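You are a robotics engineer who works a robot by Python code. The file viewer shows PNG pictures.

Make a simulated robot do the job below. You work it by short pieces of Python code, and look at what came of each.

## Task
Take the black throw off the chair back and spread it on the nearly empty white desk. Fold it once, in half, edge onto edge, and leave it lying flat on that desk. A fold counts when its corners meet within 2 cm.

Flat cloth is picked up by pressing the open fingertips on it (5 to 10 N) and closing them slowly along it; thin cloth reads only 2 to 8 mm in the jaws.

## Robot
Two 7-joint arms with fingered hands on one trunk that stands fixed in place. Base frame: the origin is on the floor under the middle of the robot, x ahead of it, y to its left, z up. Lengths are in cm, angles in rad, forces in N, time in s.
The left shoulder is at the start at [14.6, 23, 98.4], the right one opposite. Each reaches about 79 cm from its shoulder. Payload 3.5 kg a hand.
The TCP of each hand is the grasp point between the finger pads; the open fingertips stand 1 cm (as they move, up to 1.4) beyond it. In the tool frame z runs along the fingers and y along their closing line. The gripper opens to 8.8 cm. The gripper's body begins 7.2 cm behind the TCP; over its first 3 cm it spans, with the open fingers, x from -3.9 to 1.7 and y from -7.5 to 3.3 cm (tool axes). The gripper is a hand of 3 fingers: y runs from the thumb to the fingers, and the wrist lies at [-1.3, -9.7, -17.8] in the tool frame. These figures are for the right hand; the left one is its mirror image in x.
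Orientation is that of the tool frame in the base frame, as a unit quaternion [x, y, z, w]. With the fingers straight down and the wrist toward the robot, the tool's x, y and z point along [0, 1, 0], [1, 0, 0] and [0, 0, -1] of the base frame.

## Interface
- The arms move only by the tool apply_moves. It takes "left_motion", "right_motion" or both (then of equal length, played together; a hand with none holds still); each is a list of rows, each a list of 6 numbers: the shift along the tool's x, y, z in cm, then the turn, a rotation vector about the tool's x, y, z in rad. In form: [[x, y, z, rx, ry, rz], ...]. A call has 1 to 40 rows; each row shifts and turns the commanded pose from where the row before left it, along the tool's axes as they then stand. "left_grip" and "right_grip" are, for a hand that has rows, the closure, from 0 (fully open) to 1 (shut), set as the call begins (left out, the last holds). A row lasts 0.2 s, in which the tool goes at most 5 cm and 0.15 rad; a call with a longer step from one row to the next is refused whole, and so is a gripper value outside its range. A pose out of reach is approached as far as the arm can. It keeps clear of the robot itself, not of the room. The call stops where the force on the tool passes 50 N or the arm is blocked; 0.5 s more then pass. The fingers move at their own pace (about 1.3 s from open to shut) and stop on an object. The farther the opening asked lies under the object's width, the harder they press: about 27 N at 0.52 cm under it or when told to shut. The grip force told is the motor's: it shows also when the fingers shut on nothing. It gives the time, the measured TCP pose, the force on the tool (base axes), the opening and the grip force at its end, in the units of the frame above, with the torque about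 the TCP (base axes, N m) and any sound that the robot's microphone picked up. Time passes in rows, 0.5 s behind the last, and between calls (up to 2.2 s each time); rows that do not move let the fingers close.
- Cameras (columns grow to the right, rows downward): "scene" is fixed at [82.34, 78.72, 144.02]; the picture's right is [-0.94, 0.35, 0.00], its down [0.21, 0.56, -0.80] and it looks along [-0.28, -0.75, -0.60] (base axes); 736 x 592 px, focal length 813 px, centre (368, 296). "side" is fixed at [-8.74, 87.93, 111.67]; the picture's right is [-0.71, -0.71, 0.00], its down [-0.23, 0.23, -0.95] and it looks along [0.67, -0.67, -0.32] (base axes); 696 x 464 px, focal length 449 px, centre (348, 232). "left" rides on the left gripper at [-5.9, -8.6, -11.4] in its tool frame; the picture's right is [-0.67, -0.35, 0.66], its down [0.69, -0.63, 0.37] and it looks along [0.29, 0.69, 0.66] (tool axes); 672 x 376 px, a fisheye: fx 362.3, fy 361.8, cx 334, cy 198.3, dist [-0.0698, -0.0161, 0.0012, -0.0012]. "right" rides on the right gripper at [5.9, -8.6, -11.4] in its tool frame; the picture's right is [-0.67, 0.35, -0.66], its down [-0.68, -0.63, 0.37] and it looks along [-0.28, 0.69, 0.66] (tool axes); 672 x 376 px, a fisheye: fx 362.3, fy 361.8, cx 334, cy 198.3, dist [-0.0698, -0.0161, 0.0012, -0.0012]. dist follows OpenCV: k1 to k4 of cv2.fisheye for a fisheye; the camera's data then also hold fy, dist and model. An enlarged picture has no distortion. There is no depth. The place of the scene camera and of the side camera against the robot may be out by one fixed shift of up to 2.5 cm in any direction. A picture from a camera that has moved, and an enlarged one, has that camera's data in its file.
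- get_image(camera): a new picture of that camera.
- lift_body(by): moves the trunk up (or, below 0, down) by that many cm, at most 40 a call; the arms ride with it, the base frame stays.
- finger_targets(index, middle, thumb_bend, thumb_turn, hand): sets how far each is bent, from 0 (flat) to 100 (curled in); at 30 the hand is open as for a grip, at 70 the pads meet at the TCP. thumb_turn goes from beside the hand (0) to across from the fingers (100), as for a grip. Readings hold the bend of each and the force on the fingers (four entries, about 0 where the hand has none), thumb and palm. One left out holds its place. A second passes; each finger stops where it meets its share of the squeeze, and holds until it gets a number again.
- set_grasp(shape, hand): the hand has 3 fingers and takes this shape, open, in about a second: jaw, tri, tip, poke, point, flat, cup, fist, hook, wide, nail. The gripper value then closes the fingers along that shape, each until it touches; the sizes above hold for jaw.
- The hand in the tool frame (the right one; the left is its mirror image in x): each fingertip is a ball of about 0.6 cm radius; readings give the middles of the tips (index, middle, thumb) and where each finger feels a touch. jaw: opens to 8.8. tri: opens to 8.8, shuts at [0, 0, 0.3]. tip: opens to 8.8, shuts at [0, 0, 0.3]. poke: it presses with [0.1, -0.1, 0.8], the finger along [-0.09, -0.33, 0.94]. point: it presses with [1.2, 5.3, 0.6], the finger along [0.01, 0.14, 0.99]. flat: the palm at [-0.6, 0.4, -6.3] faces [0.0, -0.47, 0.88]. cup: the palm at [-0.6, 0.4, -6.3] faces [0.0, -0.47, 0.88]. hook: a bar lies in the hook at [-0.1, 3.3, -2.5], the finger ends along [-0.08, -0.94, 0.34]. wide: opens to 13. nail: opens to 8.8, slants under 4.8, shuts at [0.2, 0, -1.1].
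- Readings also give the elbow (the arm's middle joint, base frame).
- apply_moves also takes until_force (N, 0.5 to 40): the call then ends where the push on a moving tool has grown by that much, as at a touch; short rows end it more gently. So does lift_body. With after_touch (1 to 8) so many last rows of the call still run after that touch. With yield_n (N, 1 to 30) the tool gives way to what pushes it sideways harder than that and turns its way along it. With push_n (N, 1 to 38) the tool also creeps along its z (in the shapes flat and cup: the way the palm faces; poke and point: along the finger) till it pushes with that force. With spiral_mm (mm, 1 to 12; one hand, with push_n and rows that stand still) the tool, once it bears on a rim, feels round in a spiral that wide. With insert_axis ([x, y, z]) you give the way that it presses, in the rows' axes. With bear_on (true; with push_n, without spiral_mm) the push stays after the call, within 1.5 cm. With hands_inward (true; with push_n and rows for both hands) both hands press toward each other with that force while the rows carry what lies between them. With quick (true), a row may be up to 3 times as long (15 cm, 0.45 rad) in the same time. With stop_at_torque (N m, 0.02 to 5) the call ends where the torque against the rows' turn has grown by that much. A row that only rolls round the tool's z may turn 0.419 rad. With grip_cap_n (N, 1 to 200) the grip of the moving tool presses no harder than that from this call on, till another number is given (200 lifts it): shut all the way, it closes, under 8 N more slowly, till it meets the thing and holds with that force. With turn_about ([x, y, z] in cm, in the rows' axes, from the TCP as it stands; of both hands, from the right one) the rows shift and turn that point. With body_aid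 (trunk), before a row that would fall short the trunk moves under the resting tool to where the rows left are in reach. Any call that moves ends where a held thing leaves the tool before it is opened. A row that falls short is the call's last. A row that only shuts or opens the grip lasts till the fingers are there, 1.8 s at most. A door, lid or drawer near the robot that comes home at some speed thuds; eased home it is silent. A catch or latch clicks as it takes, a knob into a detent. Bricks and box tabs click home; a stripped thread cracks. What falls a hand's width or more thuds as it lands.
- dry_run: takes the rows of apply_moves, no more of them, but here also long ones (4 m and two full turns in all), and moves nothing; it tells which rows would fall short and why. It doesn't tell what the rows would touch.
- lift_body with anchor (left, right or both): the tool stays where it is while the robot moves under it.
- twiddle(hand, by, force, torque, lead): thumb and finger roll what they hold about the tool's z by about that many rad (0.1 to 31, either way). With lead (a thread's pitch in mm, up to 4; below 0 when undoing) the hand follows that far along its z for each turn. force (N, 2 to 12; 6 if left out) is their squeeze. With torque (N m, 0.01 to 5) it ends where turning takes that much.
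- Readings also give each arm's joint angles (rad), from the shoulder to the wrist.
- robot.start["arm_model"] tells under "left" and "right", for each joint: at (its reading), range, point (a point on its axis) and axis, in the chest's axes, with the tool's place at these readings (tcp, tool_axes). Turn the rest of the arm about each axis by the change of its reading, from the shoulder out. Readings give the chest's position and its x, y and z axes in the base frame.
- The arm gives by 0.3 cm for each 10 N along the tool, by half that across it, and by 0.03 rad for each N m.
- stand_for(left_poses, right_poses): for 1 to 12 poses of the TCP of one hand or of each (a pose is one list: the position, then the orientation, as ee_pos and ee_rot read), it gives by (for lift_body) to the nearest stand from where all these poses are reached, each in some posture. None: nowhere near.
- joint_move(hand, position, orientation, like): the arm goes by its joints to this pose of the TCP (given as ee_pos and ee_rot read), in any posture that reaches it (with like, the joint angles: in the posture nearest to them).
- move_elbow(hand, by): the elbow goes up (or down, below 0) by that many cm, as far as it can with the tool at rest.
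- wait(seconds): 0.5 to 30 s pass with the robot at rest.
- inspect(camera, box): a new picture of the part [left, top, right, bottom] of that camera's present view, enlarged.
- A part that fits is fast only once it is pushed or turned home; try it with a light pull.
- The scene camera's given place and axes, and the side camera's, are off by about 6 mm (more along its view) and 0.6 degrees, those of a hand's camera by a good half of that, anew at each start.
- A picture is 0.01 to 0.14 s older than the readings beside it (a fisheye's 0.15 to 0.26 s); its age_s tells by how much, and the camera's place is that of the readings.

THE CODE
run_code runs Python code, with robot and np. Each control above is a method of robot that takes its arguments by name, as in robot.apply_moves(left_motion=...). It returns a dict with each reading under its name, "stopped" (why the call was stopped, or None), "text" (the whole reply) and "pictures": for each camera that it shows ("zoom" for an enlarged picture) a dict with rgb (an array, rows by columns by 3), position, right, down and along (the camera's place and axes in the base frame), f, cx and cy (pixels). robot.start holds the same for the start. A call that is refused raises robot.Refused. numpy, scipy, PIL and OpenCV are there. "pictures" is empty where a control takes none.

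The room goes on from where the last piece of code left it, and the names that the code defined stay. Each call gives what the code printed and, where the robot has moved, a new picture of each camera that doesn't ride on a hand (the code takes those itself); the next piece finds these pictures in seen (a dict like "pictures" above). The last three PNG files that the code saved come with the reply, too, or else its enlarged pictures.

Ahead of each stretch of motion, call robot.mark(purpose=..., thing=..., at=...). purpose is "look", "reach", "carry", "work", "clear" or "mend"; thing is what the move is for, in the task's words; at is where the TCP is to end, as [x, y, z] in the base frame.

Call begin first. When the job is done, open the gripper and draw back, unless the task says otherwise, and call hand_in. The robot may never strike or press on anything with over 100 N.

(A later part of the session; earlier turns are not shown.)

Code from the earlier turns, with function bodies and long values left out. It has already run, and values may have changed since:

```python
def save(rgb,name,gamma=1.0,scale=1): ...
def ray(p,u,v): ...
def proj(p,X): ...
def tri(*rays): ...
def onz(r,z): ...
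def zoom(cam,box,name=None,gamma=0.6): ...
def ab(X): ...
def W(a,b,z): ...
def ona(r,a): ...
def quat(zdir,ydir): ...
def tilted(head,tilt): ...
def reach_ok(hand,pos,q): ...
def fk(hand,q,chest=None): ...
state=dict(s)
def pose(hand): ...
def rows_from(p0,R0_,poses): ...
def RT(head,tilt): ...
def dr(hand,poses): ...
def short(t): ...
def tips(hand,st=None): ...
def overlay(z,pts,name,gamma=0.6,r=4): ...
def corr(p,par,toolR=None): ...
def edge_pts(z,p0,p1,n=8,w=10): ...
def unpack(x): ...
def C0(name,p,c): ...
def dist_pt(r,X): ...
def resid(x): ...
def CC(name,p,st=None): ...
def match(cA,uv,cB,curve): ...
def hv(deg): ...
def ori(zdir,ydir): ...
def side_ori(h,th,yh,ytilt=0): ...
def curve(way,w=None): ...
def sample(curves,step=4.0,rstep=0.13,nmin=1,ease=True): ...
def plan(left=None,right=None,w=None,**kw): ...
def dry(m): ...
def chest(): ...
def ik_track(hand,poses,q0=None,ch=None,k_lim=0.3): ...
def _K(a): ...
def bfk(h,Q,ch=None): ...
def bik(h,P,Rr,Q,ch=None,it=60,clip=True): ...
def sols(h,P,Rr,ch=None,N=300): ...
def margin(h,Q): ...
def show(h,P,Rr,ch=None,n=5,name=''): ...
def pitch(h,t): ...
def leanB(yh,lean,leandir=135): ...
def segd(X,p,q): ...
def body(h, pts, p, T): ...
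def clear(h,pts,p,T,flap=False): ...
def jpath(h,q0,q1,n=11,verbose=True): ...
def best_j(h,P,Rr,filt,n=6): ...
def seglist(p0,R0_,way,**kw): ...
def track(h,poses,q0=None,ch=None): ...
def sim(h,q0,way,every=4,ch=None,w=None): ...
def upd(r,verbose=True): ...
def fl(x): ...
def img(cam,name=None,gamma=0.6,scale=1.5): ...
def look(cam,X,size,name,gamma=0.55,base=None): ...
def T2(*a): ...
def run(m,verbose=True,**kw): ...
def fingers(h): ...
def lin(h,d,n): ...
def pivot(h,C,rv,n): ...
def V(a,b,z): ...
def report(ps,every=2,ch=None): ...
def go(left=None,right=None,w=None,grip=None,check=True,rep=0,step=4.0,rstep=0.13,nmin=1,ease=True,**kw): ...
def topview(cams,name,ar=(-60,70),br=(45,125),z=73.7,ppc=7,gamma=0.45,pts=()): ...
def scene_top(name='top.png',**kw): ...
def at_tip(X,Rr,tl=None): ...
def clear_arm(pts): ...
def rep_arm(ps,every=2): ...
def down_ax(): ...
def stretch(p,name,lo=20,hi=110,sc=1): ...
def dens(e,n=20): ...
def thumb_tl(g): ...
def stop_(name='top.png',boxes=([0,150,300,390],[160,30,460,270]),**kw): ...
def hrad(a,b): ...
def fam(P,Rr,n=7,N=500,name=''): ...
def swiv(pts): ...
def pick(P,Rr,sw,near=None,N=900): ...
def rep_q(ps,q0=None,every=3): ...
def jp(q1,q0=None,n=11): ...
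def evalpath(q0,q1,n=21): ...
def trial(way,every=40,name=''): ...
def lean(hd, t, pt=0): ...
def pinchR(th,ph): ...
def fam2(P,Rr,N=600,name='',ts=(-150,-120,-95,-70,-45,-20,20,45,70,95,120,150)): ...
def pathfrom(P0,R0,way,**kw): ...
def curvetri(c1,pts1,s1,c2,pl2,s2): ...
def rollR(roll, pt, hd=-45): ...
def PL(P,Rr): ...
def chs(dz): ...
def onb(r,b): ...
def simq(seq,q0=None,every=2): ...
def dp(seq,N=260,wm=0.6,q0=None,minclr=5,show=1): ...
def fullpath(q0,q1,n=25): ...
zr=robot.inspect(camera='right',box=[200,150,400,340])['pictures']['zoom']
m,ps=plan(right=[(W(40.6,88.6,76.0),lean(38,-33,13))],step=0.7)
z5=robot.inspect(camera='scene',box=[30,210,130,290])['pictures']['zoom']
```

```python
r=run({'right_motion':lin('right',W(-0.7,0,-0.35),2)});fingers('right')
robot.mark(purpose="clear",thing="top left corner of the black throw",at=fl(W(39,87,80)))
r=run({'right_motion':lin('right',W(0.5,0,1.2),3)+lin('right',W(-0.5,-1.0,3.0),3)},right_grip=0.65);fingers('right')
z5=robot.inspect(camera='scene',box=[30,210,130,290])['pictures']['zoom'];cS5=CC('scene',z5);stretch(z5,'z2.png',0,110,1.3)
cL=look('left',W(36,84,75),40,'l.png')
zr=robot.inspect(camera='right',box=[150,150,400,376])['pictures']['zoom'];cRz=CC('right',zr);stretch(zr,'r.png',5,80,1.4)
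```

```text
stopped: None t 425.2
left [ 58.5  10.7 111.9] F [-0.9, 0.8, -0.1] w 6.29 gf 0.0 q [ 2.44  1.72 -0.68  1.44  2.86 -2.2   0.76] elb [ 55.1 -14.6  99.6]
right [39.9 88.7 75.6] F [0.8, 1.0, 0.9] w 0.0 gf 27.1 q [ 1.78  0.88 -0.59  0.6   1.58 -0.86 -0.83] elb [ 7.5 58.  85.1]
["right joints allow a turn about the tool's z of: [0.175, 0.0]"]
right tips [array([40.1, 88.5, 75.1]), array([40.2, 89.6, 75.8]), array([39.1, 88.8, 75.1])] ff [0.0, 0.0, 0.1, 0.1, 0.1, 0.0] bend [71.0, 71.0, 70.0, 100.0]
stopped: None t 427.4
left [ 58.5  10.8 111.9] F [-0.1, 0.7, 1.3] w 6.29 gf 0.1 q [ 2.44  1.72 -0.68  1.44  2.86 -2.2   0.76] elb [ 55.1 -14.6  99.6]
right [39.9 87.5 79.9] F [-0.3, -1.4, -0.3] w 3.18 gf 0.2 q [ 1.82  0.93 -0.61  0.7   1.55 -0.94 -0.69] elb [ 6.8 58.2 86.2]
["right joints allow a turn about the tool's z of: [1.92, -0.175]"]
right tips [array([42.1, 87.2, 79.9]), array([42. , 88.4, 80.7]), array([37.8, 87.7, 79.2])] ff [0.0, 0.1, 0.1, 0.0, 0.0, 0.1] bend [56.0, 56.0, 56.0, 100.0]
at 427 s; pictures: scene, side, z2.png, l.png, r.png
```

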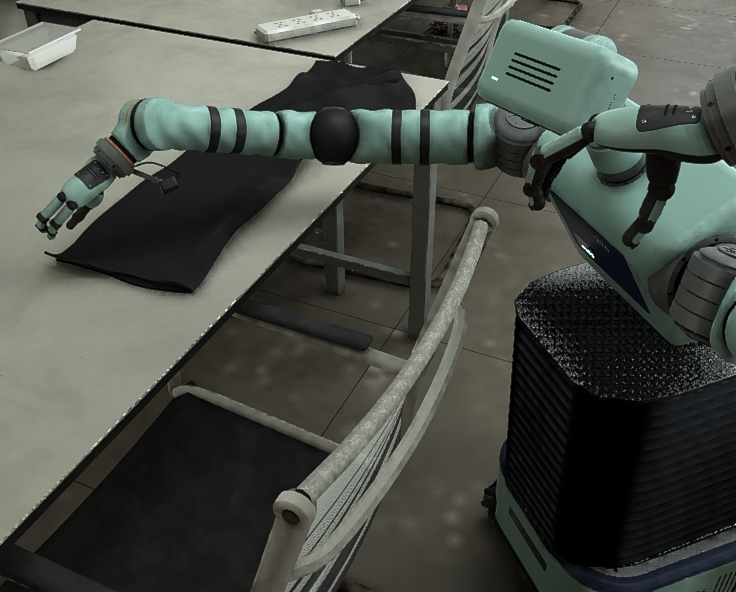

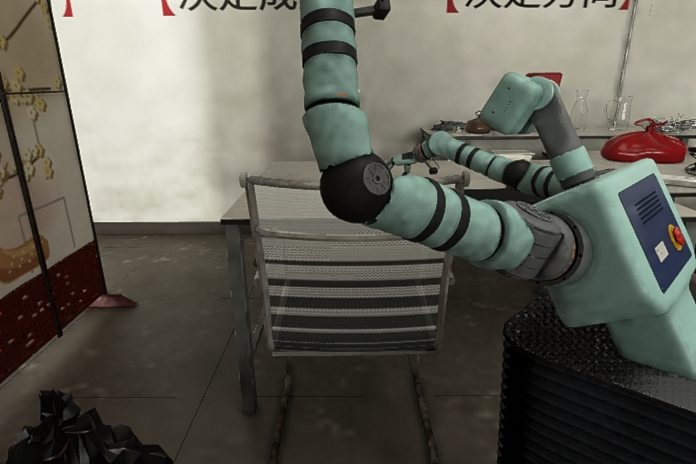

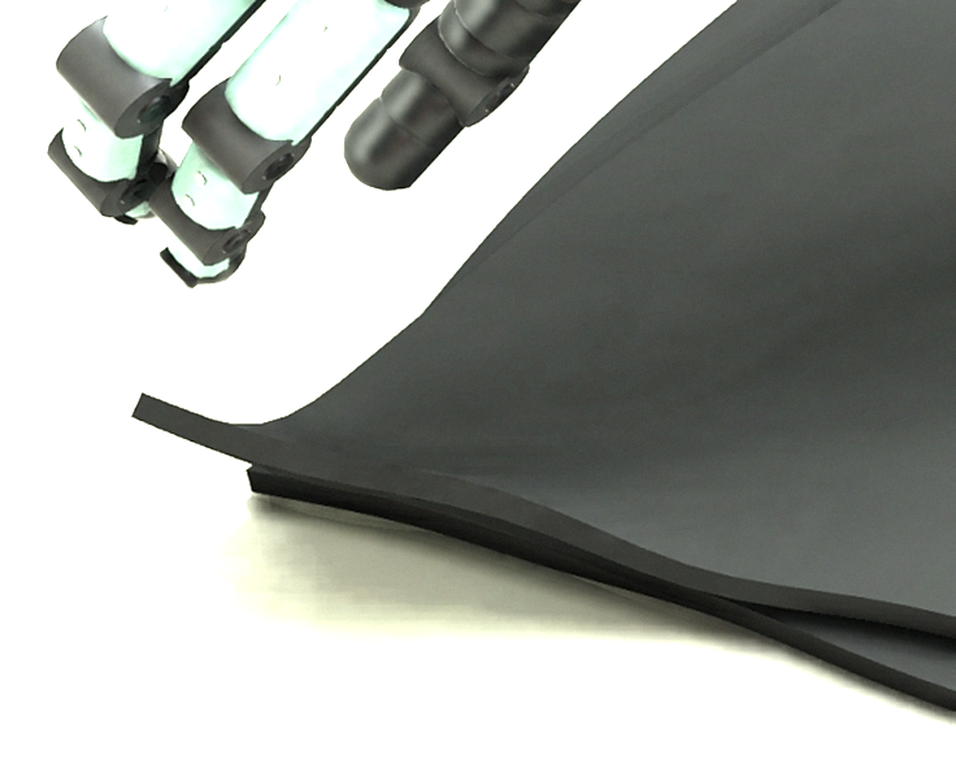

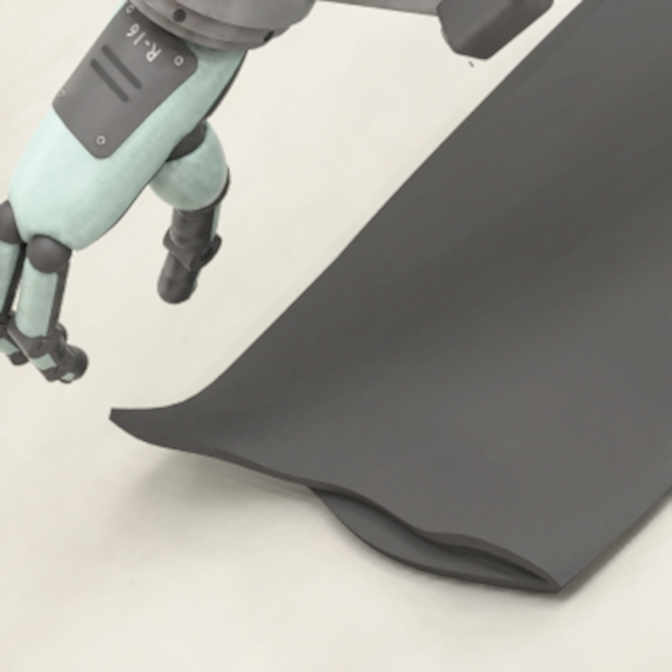

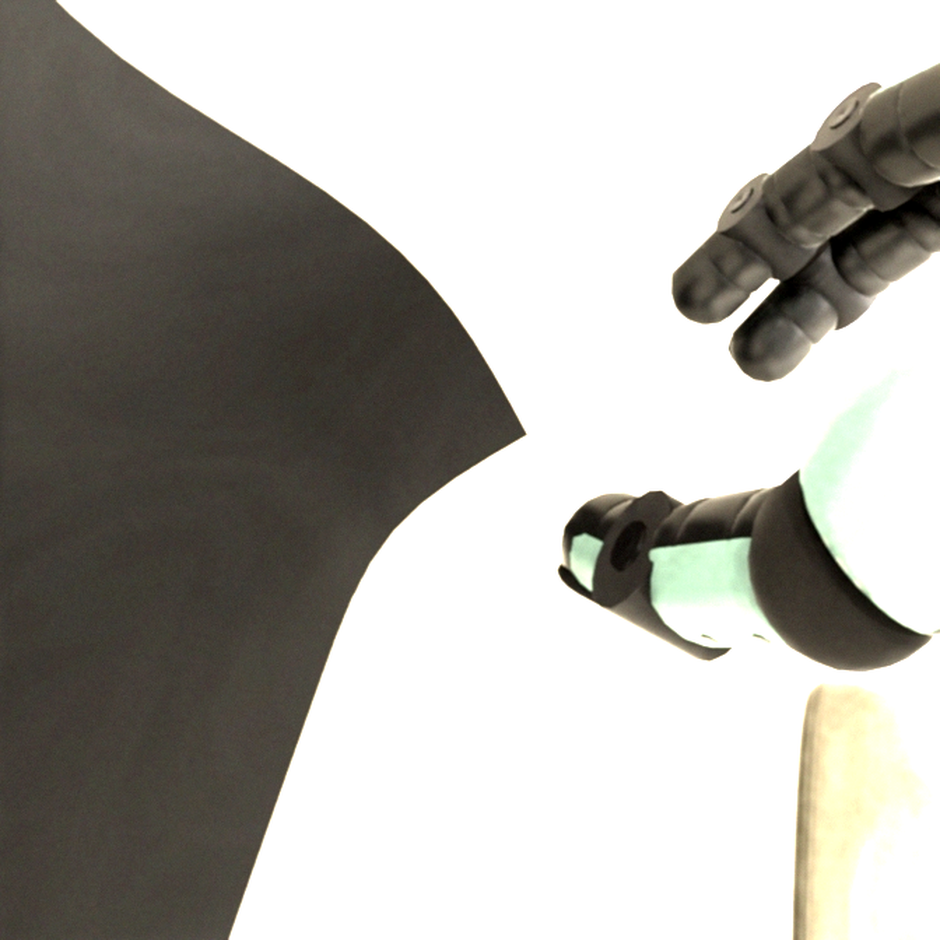

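```python
rD=ray(cS5,141/1.3,394/1.3);print('D',T2(rD,ray(cRz,526/1.4,434/1.4)),T2(rD,ray(cL,111,408)))
rA=ray(cS5,247/1.3,470/1.3);print('A',[ab(onz(rA,z_)) for z_ in (73.7,73.9,74.1)])
curvetri(cS5,[(230,424),(290,414),(350,372),(420,318),(500,222)],1.3,cRz,[(526,434),(430,497),(390,535),(350,600),(300,735),(230,940)],1.4)
robot_t=state['time_s']
z5=robot.inspect(camera='scene',box=[30,210,130,290])['pictures']['zoom'];cS5=CC('scene',z5);stretch(z5,'z2.png',0,110,1.3)
```

```text
D (array([41.6, 90. , 76.5]), [0.05, 0.05]) (array([41.7, 90.1, 76.3]), [0.19, 0.19])
A [array([39.6, 90.6, 73.7]), array([39.8, 90.3, 73.9]), array([40.1, 90.1, 74.1])]
(230, 424) (array([40.3, 89.9, 75.2]), [0.0, 0.0]) [431. 496.]
(290, 414) (array([39.3, 89.6, 74.8]), [0.0, 0.0]) [382. 547.]
(350, 372) (array([38.8, 88.7, 75.6]), [0.0, 0.0]) [398. 528.]
(420, 318) (array([38.3, 87.4, 76.7]), [0.0, 0.0]) [423. 504.]
(500, 222) (array([37.8, 85.6, 78.6]), [0.0, 0.0]) [516. 440.]
at 427 s; pictures: z2.png
```

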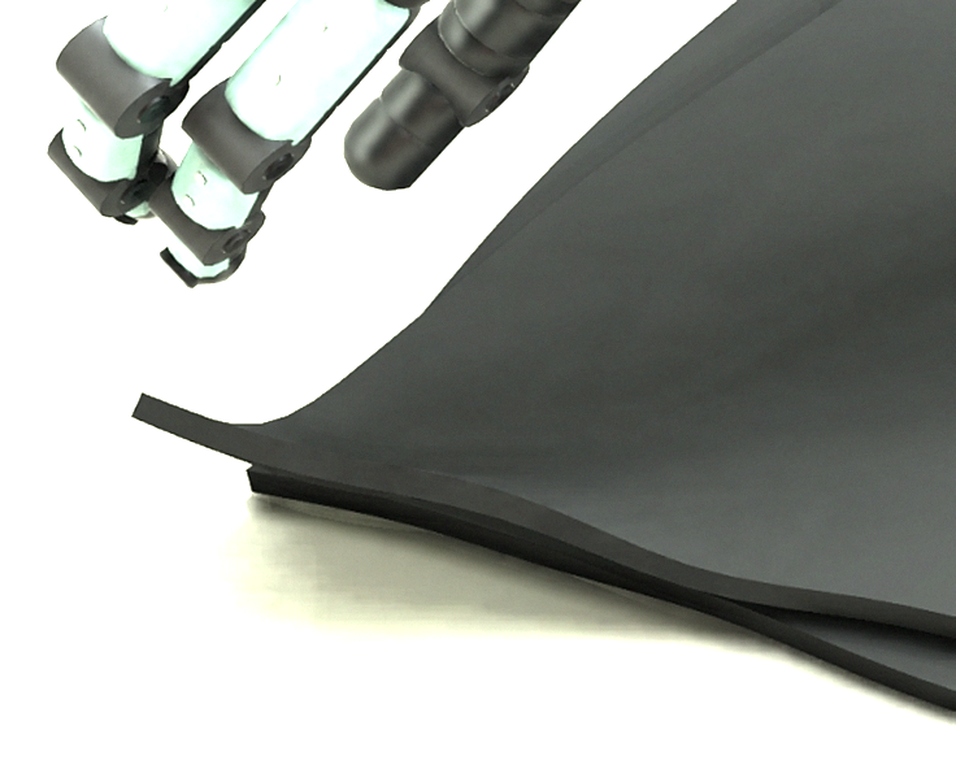

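```python
r=robot.wait(seconds=6);upd(r,False)
z5=robot.inspect(camera='scene',box=[30,210,130,290])['pictures']['zoom'];cS5=CC('scene',z5);stretch(z5,'z2.png',0,110,1.3)
z6=robot.inspect(camera='scene',box=[30,150,290,310])['pictures']['zoom'];stretch(z6,'z1.png',0,90,1.5)
```

```text
at 433 s; pictures: scene, side, z2.png, z1.png
```

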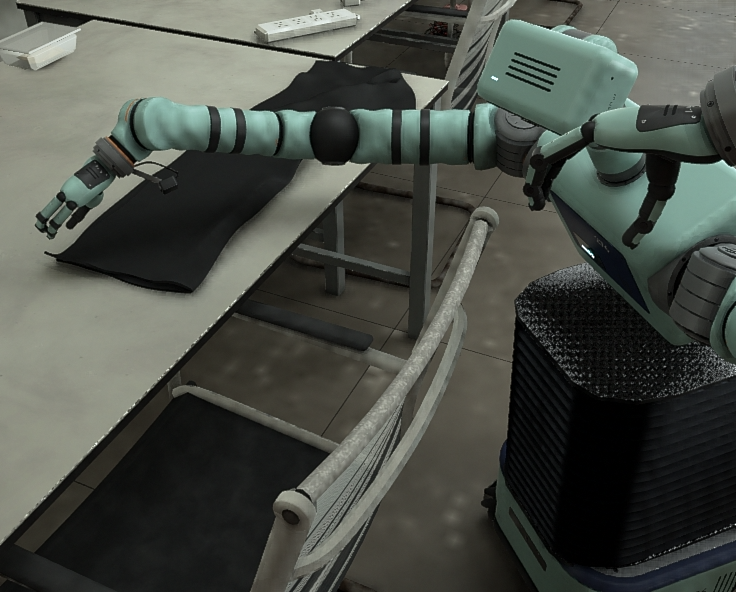

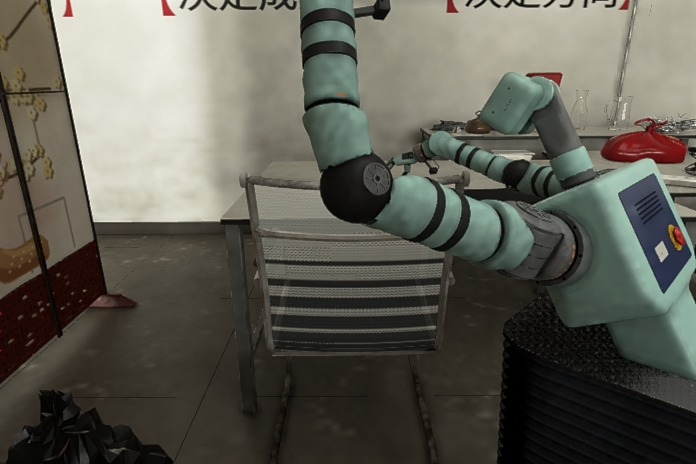

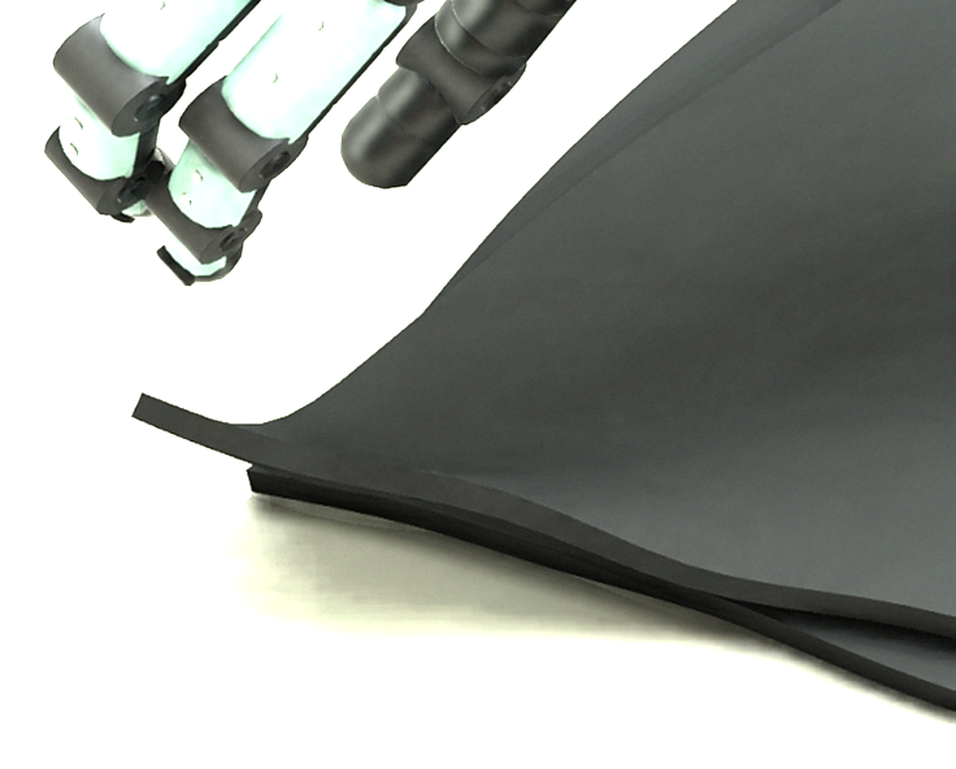

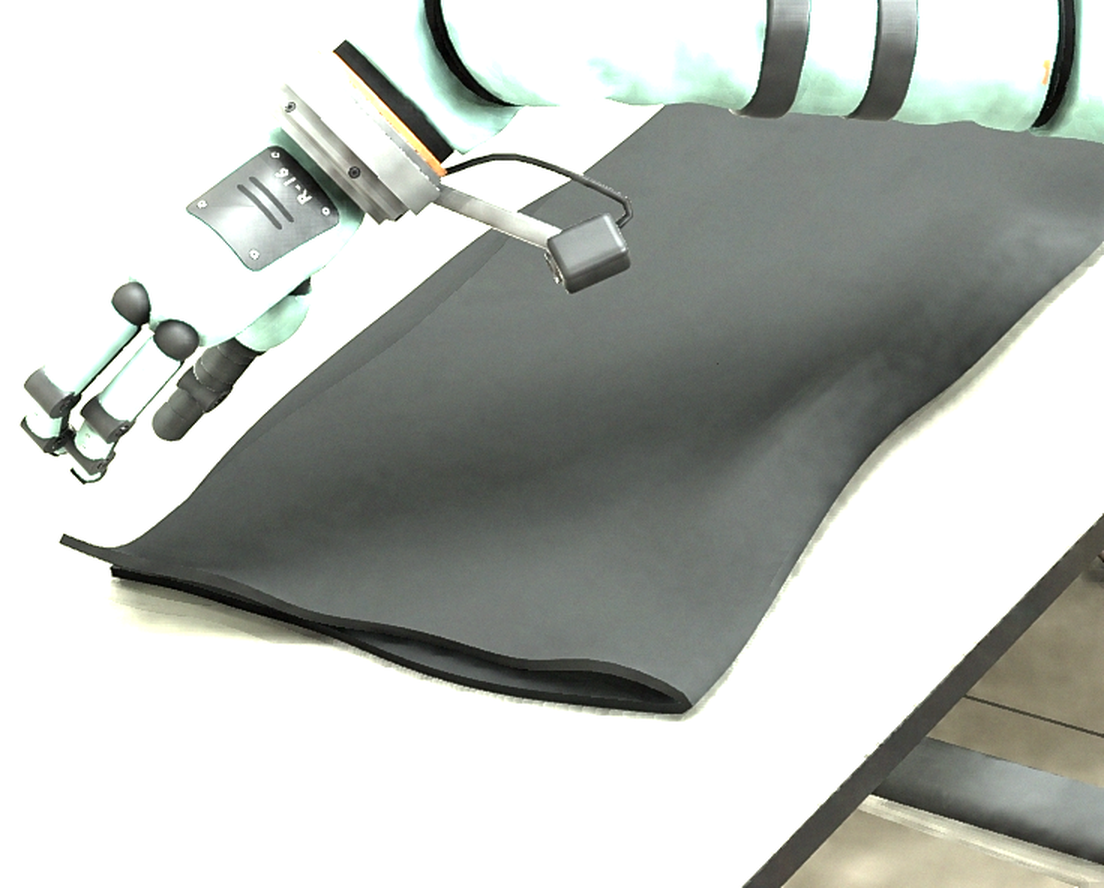

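```python
robot.mark(purpose="mend",thing="top left corner of the black throw",at=fl(W(37.6,88.8,75.4)))
Rd2=lean(38,-35,8)
r=go(right=[(W(40.2,88.5,77.5),Rd2),(W(40.1,88.7,75.8),Rd2)],step=1.2,grip=0.5);fingers('right')
if r is not None:
    r=run({'right_motion':[[0]*6]*7},right_grip=1.0);fingers('right')
z5=robot.inspect(camera='scene',box=[30,210,130,290])['pictures']['zoom'];cS5=CC('scene',z5);stretch(z5,'z2.png',0,110,1.3)
cL=look('left',W(38,86,75),25,'l.png')
zr=robot.inspect(camera='right',box=[200,150,400,340])['pictures']['zoom'];cRz=CC('right',zr);stretch(zr,'r.png',5,80,1.4)
```

```text
stopped: None t 435.6
left [ 58.6  10.8 111.9] F [-0.6, 0.6, -0.5] w 6.29 gf 0.0 q [ 2.44  1.72 -0.68  1.44  2.86 -2.2   0.76] elb [ 55.1 -14.6  99.6]
right [40.1 88.7 75.8] F [0.5, -1.3, 0.0] w 4.25 gf 0.1 q [ 1.83  0.86 -0.64  0.56  1.49 -0.89 -0.76] elb [ 8.6 57.5 85.7]
["right joints allow a turn about the tool's z of: [0.175, 0.0]"]
right tips [array([43. , 88.5, 75.8]), array([42.8, 89.7, 76.7]), array([37.5, 88.8, 75.1])] ff [0.0, 0.0, 0.0, 0.0, 0.1, 0.0] bend [50.0, 50.0, 52.0, 100.0]
stopped: None t 438.4
left [ 58.6  10.8 111.9] F [0.1, 0.0, -0.1] w 6.29 gf 0.0 q [ 2.44  1.72 -0.68  1.44  2.86 -2.2   0.76] elb [ 55.1 -14.6  99.6]
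right [40.1 88.7 75.8] F [-0.7, -0.2, 0.4] w 0.0 gf 27.1 q [ 1.83  0.86 -0.64  0.56  1.49 -0.89 -0.76] elb [ 8.6 57.5 85.7]
["right joints allow a turn about the tool's z of: [0.175, 0.0]"]
right tips [array([40.6, 88.6, 75.3]), array([40.4, 89.8, 76.1]), array([39.2, 88.9, 75.3])] ff [0.1, 0.1, 0.0, 0.0, 0.1, 0.0] bend [70.0, 70.0, 70.0, 100.0]
at 440 s; pictures: scene, side, z2.png, l.png, r.png
```

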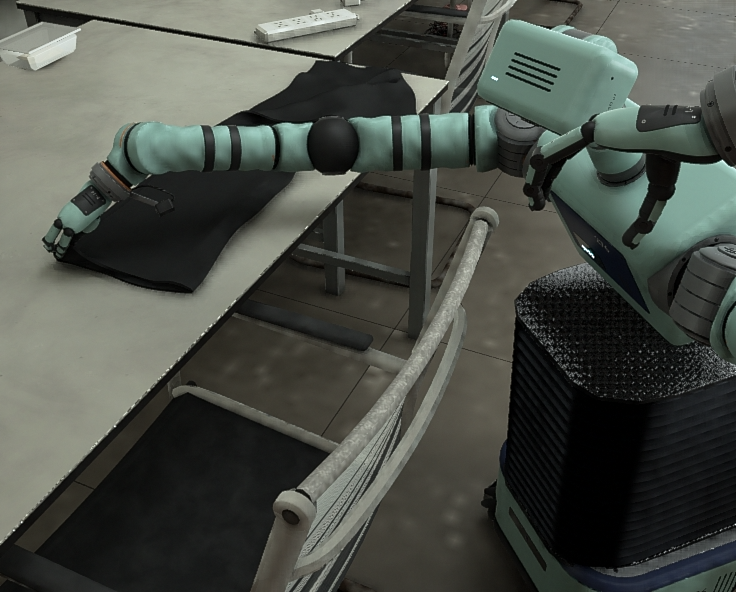

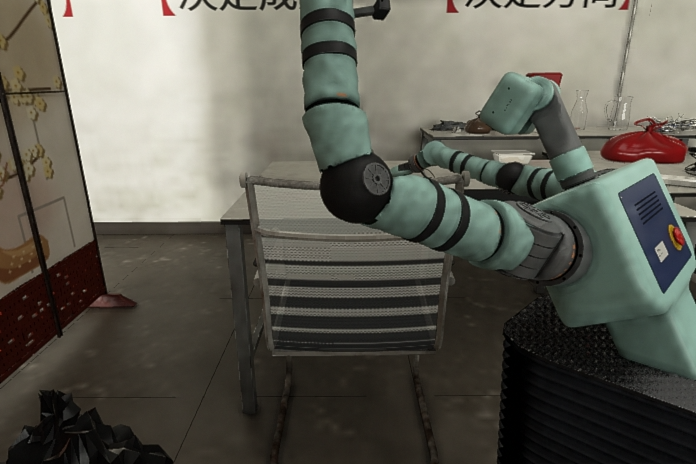

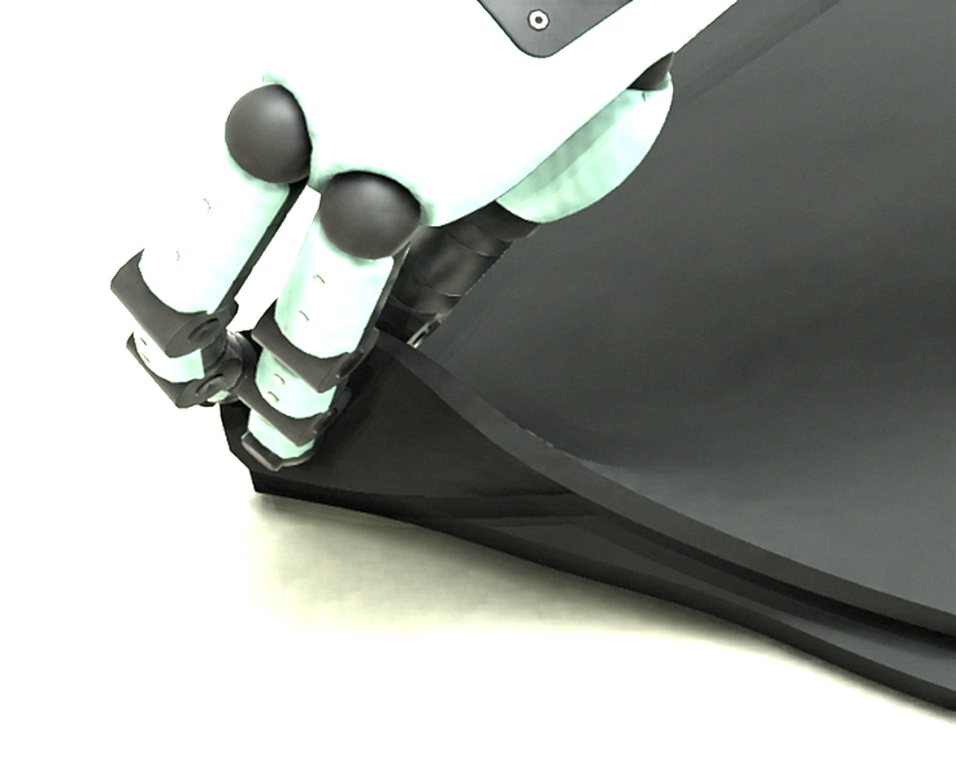

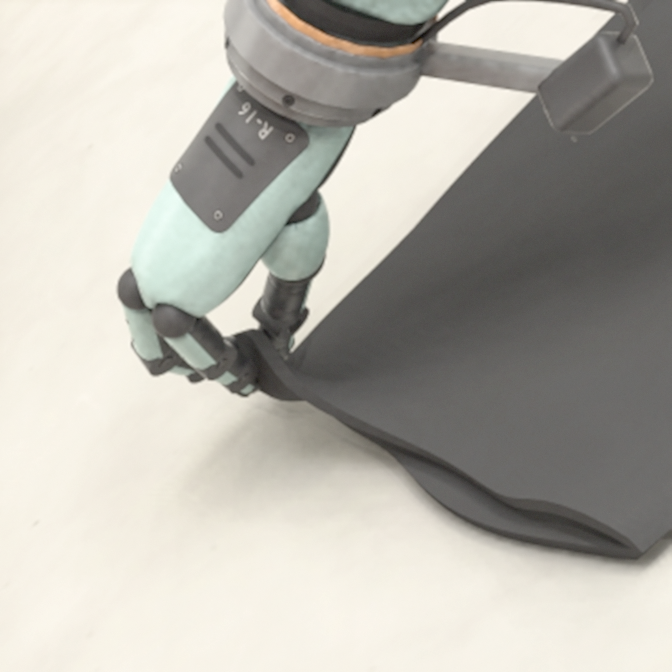

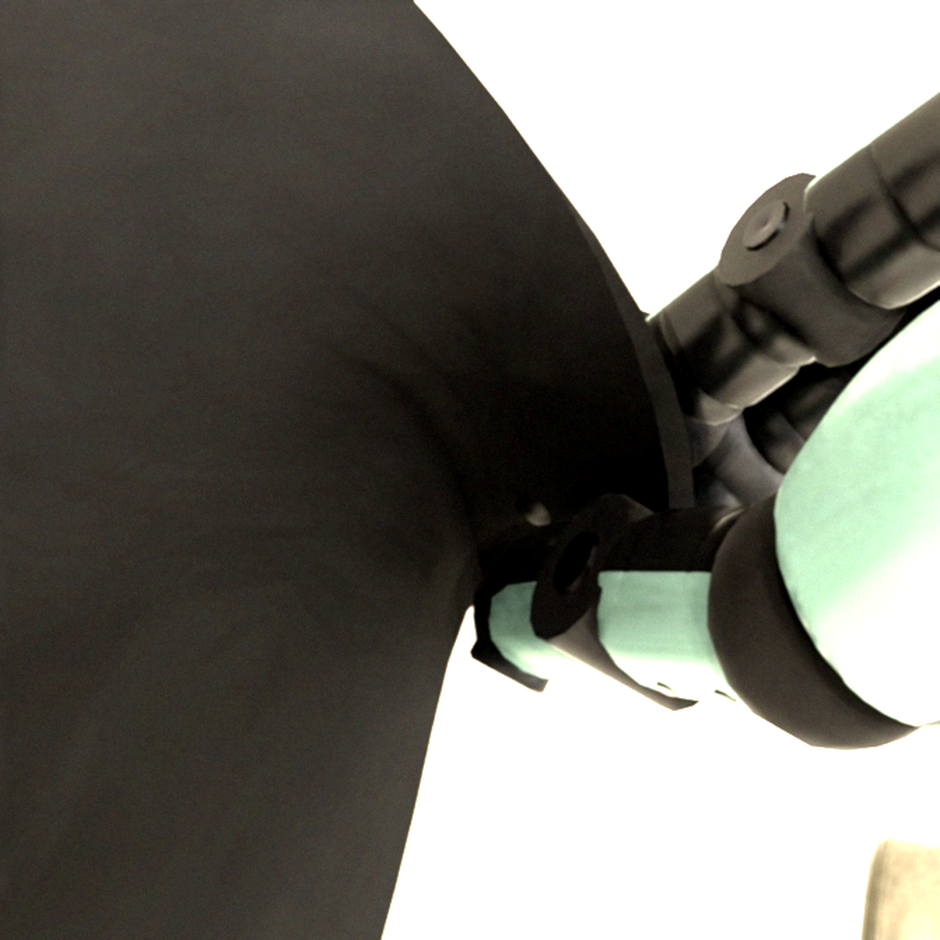

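```python
Rd3=lean(40,-33,0)
r=go(right=[(W(38.8,88.9,77.4),lean(39,-34,4)),(W(37.6,89.0,75.6),Rd3)],step=0.6);fingers('right')
z5=robot.inspect(camera='scene',box=[30,210,130,290])['pictures']['zoom'];cS5=CC('scene',z5);stretch(z5,'z1.png',0,110,1.3)
robot.mark(purpose="clear",thing="top left corner of the black throw",at=fl(W(38,87,80)))
r=run({'right_motion':lin('right',W(0.8,0,0.3),3)+lin('right',W(0.8,-0.3,1.5),2)+lin('right',W(-0.6,-1.0,2.4),2)},right_grip=0.55);fingers('right')
z5=robot.inspect(camera='scene',box=[30,210,130,290])['pictures']['zoom'];cS5=CC('scene',z5);stretch(z5,'z2.png',0,110,1.3)
zr=robot.inspect(camera='right',box=[150,150,400,376])['pictures']['zoom'];cRz=CC('right',zr);stretch(zr,'r.png',5,80,1.4)
```

```text
stopped: None t 442.2
left [ 58.6  10.7 111.9] F [0.6, -0.3, -0.6] w 6.29 gf 0.0 q [ 2.44  1.72 -0.68  1.44  2.86 -2.2   0.76] elb [ 55.1 -14.6  99.6]
right [37.9 89.  75.7] F [0.2, 0.2, 0.4] w 0.0 gf 26.9 q [ 1.89  0.86 -0.68  0.51  1.44 -1.03 -0.65] elb [ 9.1 57.3 87.2]
["right joints allow a turn about the tool's z of: [1.745, 0.0]"]
right tips [array([38.3, 88.9, 75.2]), array([38.1, 90. , 75.8]), array([36.8, 89.1, 75.3])] ff [0.2, 0.1, 0.0, 0.1, 0.0, 0.1] bend [70.0, 70.0, 70.0, 100.0]
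stopped: None t 444.2
left [ 58.6  10.8 111.9] F [-0.1, 0.1, 0.5] w 6.29 gf 0.0 q [ 2.44  1.72 -0.68  1.45  2.86 -2.2   0.76] elb [ 54.7 -14.7 100.1]
right [38.7 87.7 79.7] F [-1.1, 0.1, 0.1] w 3.97 gf 0.0 q [ 1.97  0.89 -0.8   0.56  1.51 -1.09 -0.55] elb [ 9.3 57.2 89.3]
["right joints allow a turn about the tool's z of: [1.745, 0.0]"]
right tips [array([41.4, 87.6, 79.3]), array([41.3, 88.8, 80.1]), array([36. , 87.6, 79.4])] ff [0.1, 0.0, 0.1, 0.0, 0.0, 0.0] bend [52.0, 52.0, 52.0, 100.0]
at 444 s; pictures: scene, side, z1.png, z2.png, r.png
```

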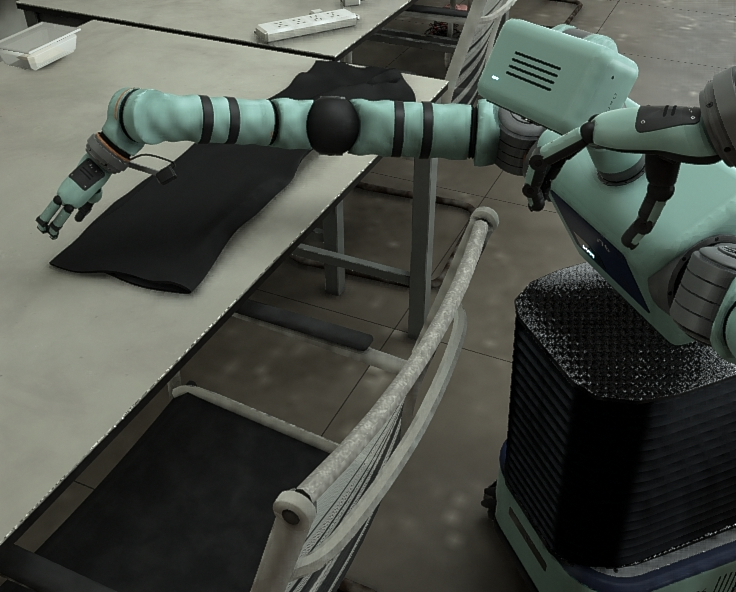

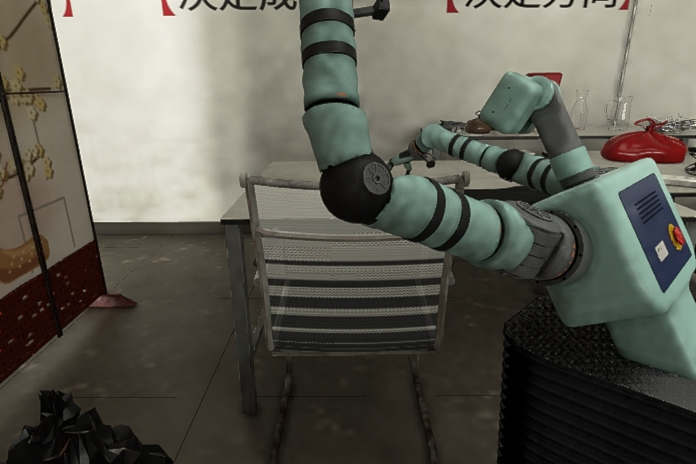

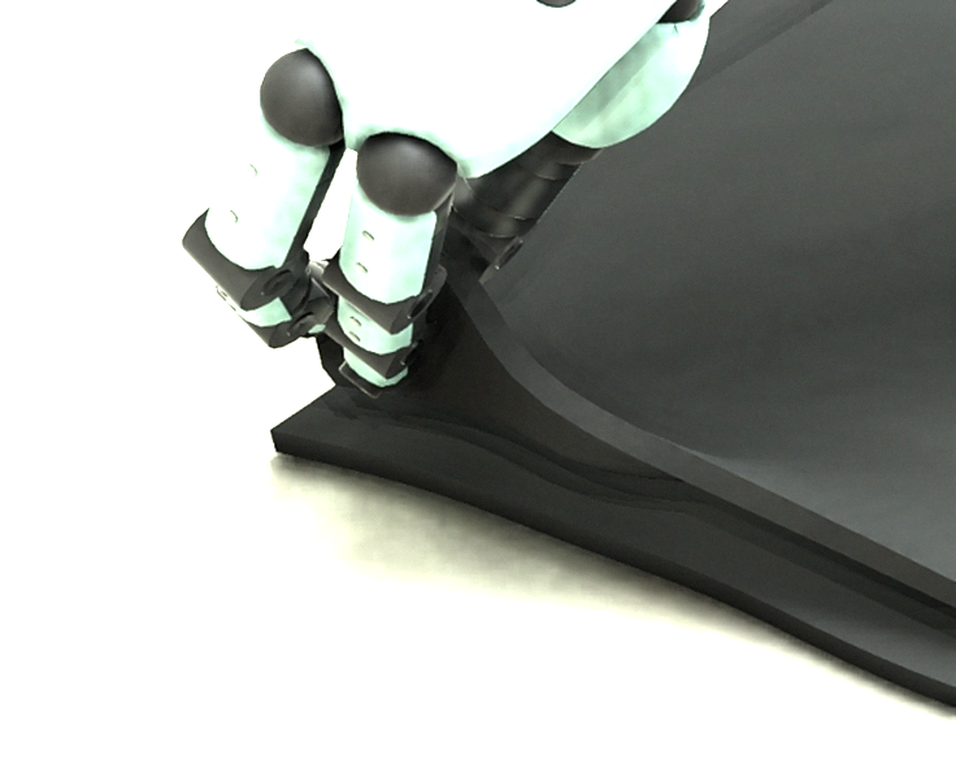

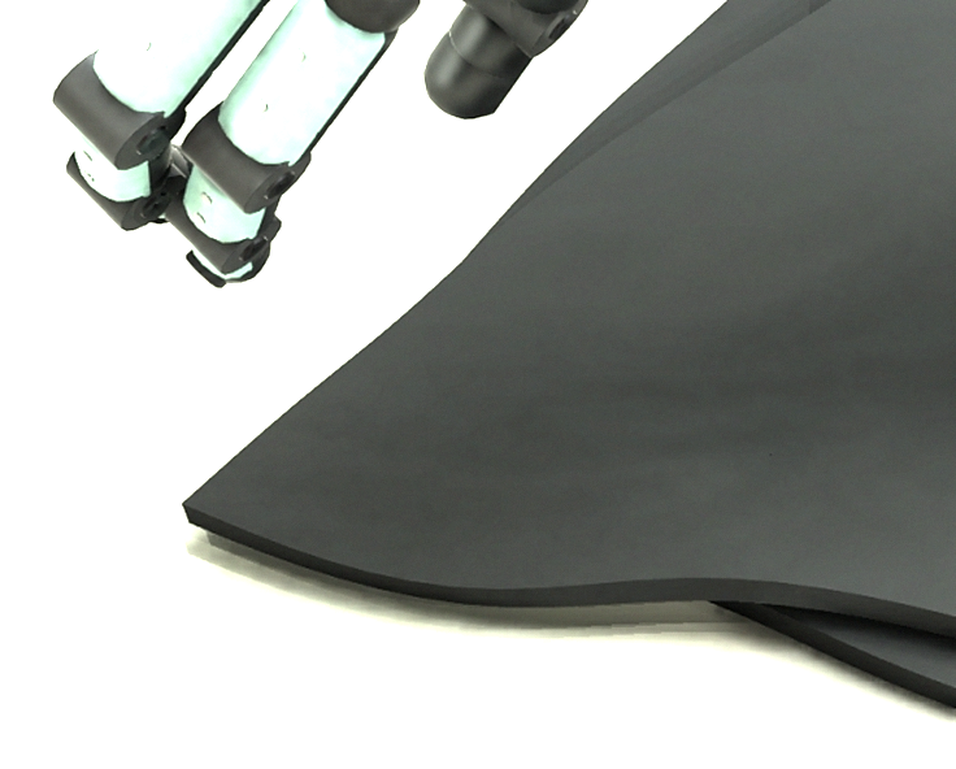

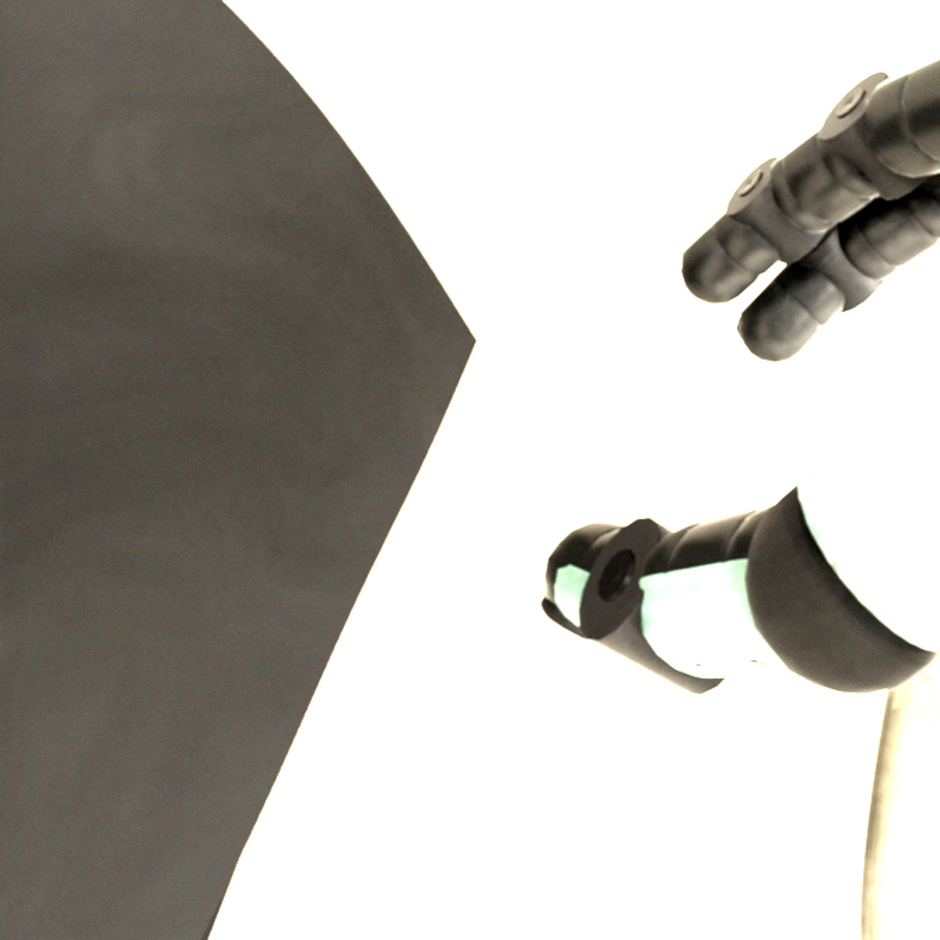

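```python
rD=ray(cS5,182/1.3,504/1.3);print('D',T2(rD,ray(cRz,476/1.4,341/1.4)))
print('A held',[ab(onz(ray(cS5,272/1.3,430/1.3),z_)) for z_ in (73.8,74.1)],'A before',ab(onz(ray(cS5,247/1.3,470/1.3),73.8)))
z7=robot.inspect(camera='scene',box=[40,240,120,295])['pictures']['zoom'];cS7=CC('scene',z7);stretch(z7,'z2.png',20,200,1.3)
cL=look('left',W(38,86,75),25,'l.png')
zs=look('side',W(39,88,74),60,'s.png')
```

```text
D (array([41.3, 90.1, 74.1]), [0.09, 0.09])
A held [array([38.7, 90.9, 73.8]), array([39. , 90.5, 74.1])] A before [39.7 90.4 73.8]
at 444 s; pictures: z2.png, l.png, s.png
```

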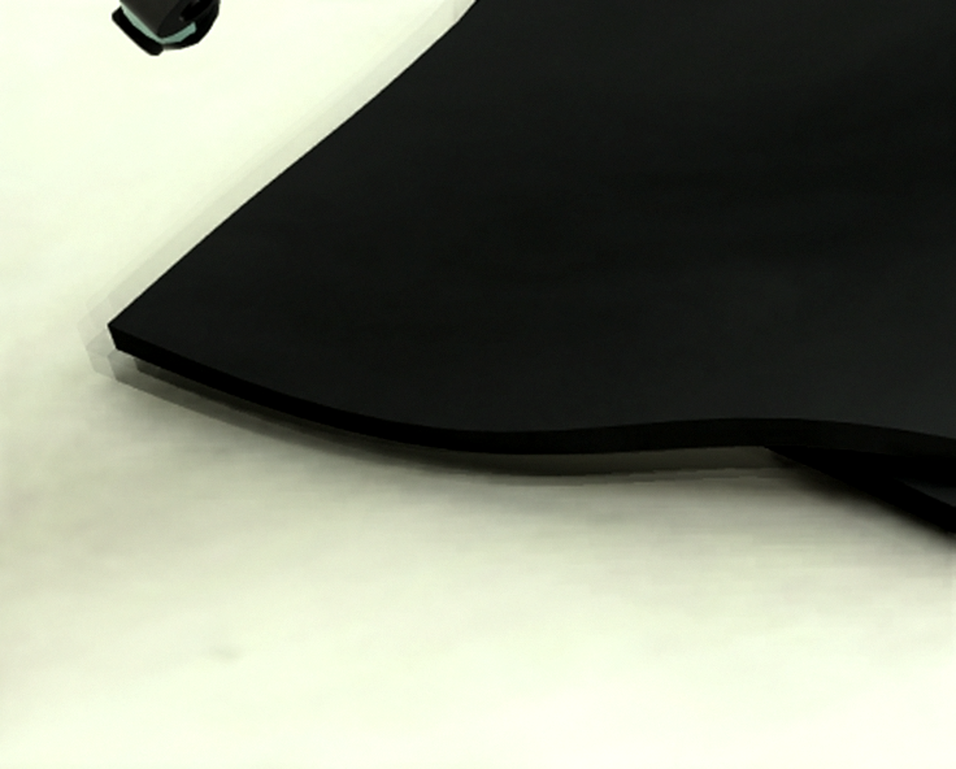

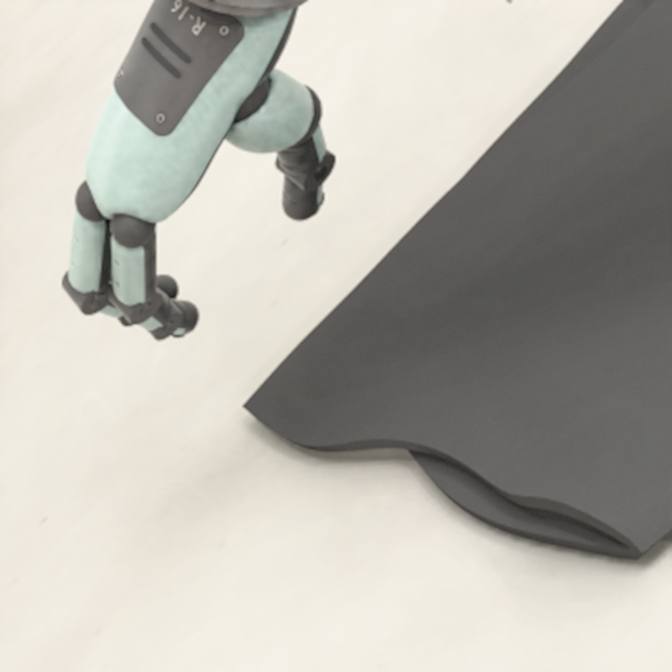

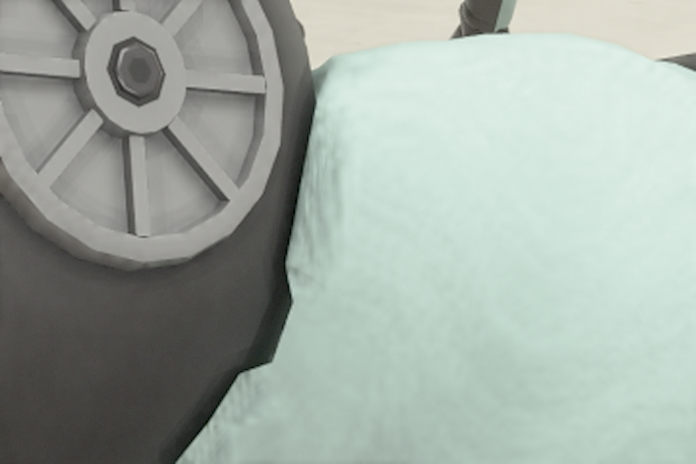

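```python
print(state['right_fingertips'])
TT4=np.array(state['right_fingertips'][2]);Rs=lean(30,-27,24)
print('cam dz',Rs.apply([5.9,-8.6,-11.4])[2]-Rs.apply(TT4)[2],'index dz',Rs.apply(np.array(state['right_fingertips'][0])-TT4)[2])
way=[at_tip(W(42.2,87.6,77),Rs,TT4),at_tip(W(43.0,87.7,74.05),Rs,TT4)]
m,ps=plan(right=way+[at_tip(W(40.0,87.9,74.0),Rs,TT4)],step=1.2,rstep=0.1);dry(m);rep_q(ps,every=3)
```

```text
[[0.49, 2.58, 0.3], [-0.9, 2.6, 0.3], [-0.02, -2.71, 0.15]]
cam dz 3.481558328646271 index dz 2.1493524508403405
26 rows: ['every row is in reach']
2 [39.6 87.6 79.7] el [10. 57. 89.] sw117 [ 1.98  0.84 -0.78  0.47  1.53 -1.02 -0.62] e0.0 desk 10.5 chair 16.9
5 [40.6 87.6 79.6] el [10. 57. 89.] sw119 [ 1.96  0.83 -0.75  0.47  1.55 -0.96 -0.66] e0.0 desk 10.0 chair 16.4
8 [41.7 87.5 79.5] el [11. 57. 88.] sw120 [ 1.94  0.82 -0.72  0.46  1.58 -0.89 -0.71] e0.0 desk 9.5 chair 15.8
11 [42.8 87.5 79.2] el [11. 57. 87.] sw123 [ 1.91  0.81 -0.67  0.45  1.62 -0.82 -0.79] e0.0 desk 8.8 chair 15.1
14 [43.8 87.5 78.8] el [11. 57. 87.] sw126 [ 1.89  0.78 -0.61  0.41  1.68 -0.75 -0.9 ] e0.0 desk 8.1 chair 14.2
17 [44.6 87.6 78.2] el [12. 56. 86.] sw131 [ 1.89  0.74 -0.53  0.32  1.76 -0.7  -1.07] e0.0 desk 7.7 chair 13.3
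20 [45.3 87.7 75.5] el [15. 54. 88.] sw-42 [ 1.98  0.62 -0.45  0.03  1.94 -0.69 -1.43] e2.2 desk 6.2 chair 11.3
23 [44.  87.8 75.4] el [14. 54. 88.] sw-43 [ 1.98  0.66 -0.46  0.03  1.96 -0.7  -1.43] e0.9 desk 6.4 chair 11.0
25 [42.3 87.9 75.4] el [16. 53. 94.] sw-32 [ 2.19  0.63 -0.33  0.03  2.08 -0.82 -1.78] e20.4 desk 16.1 chair 10.7
at 444 s; pictures: scene, side
```

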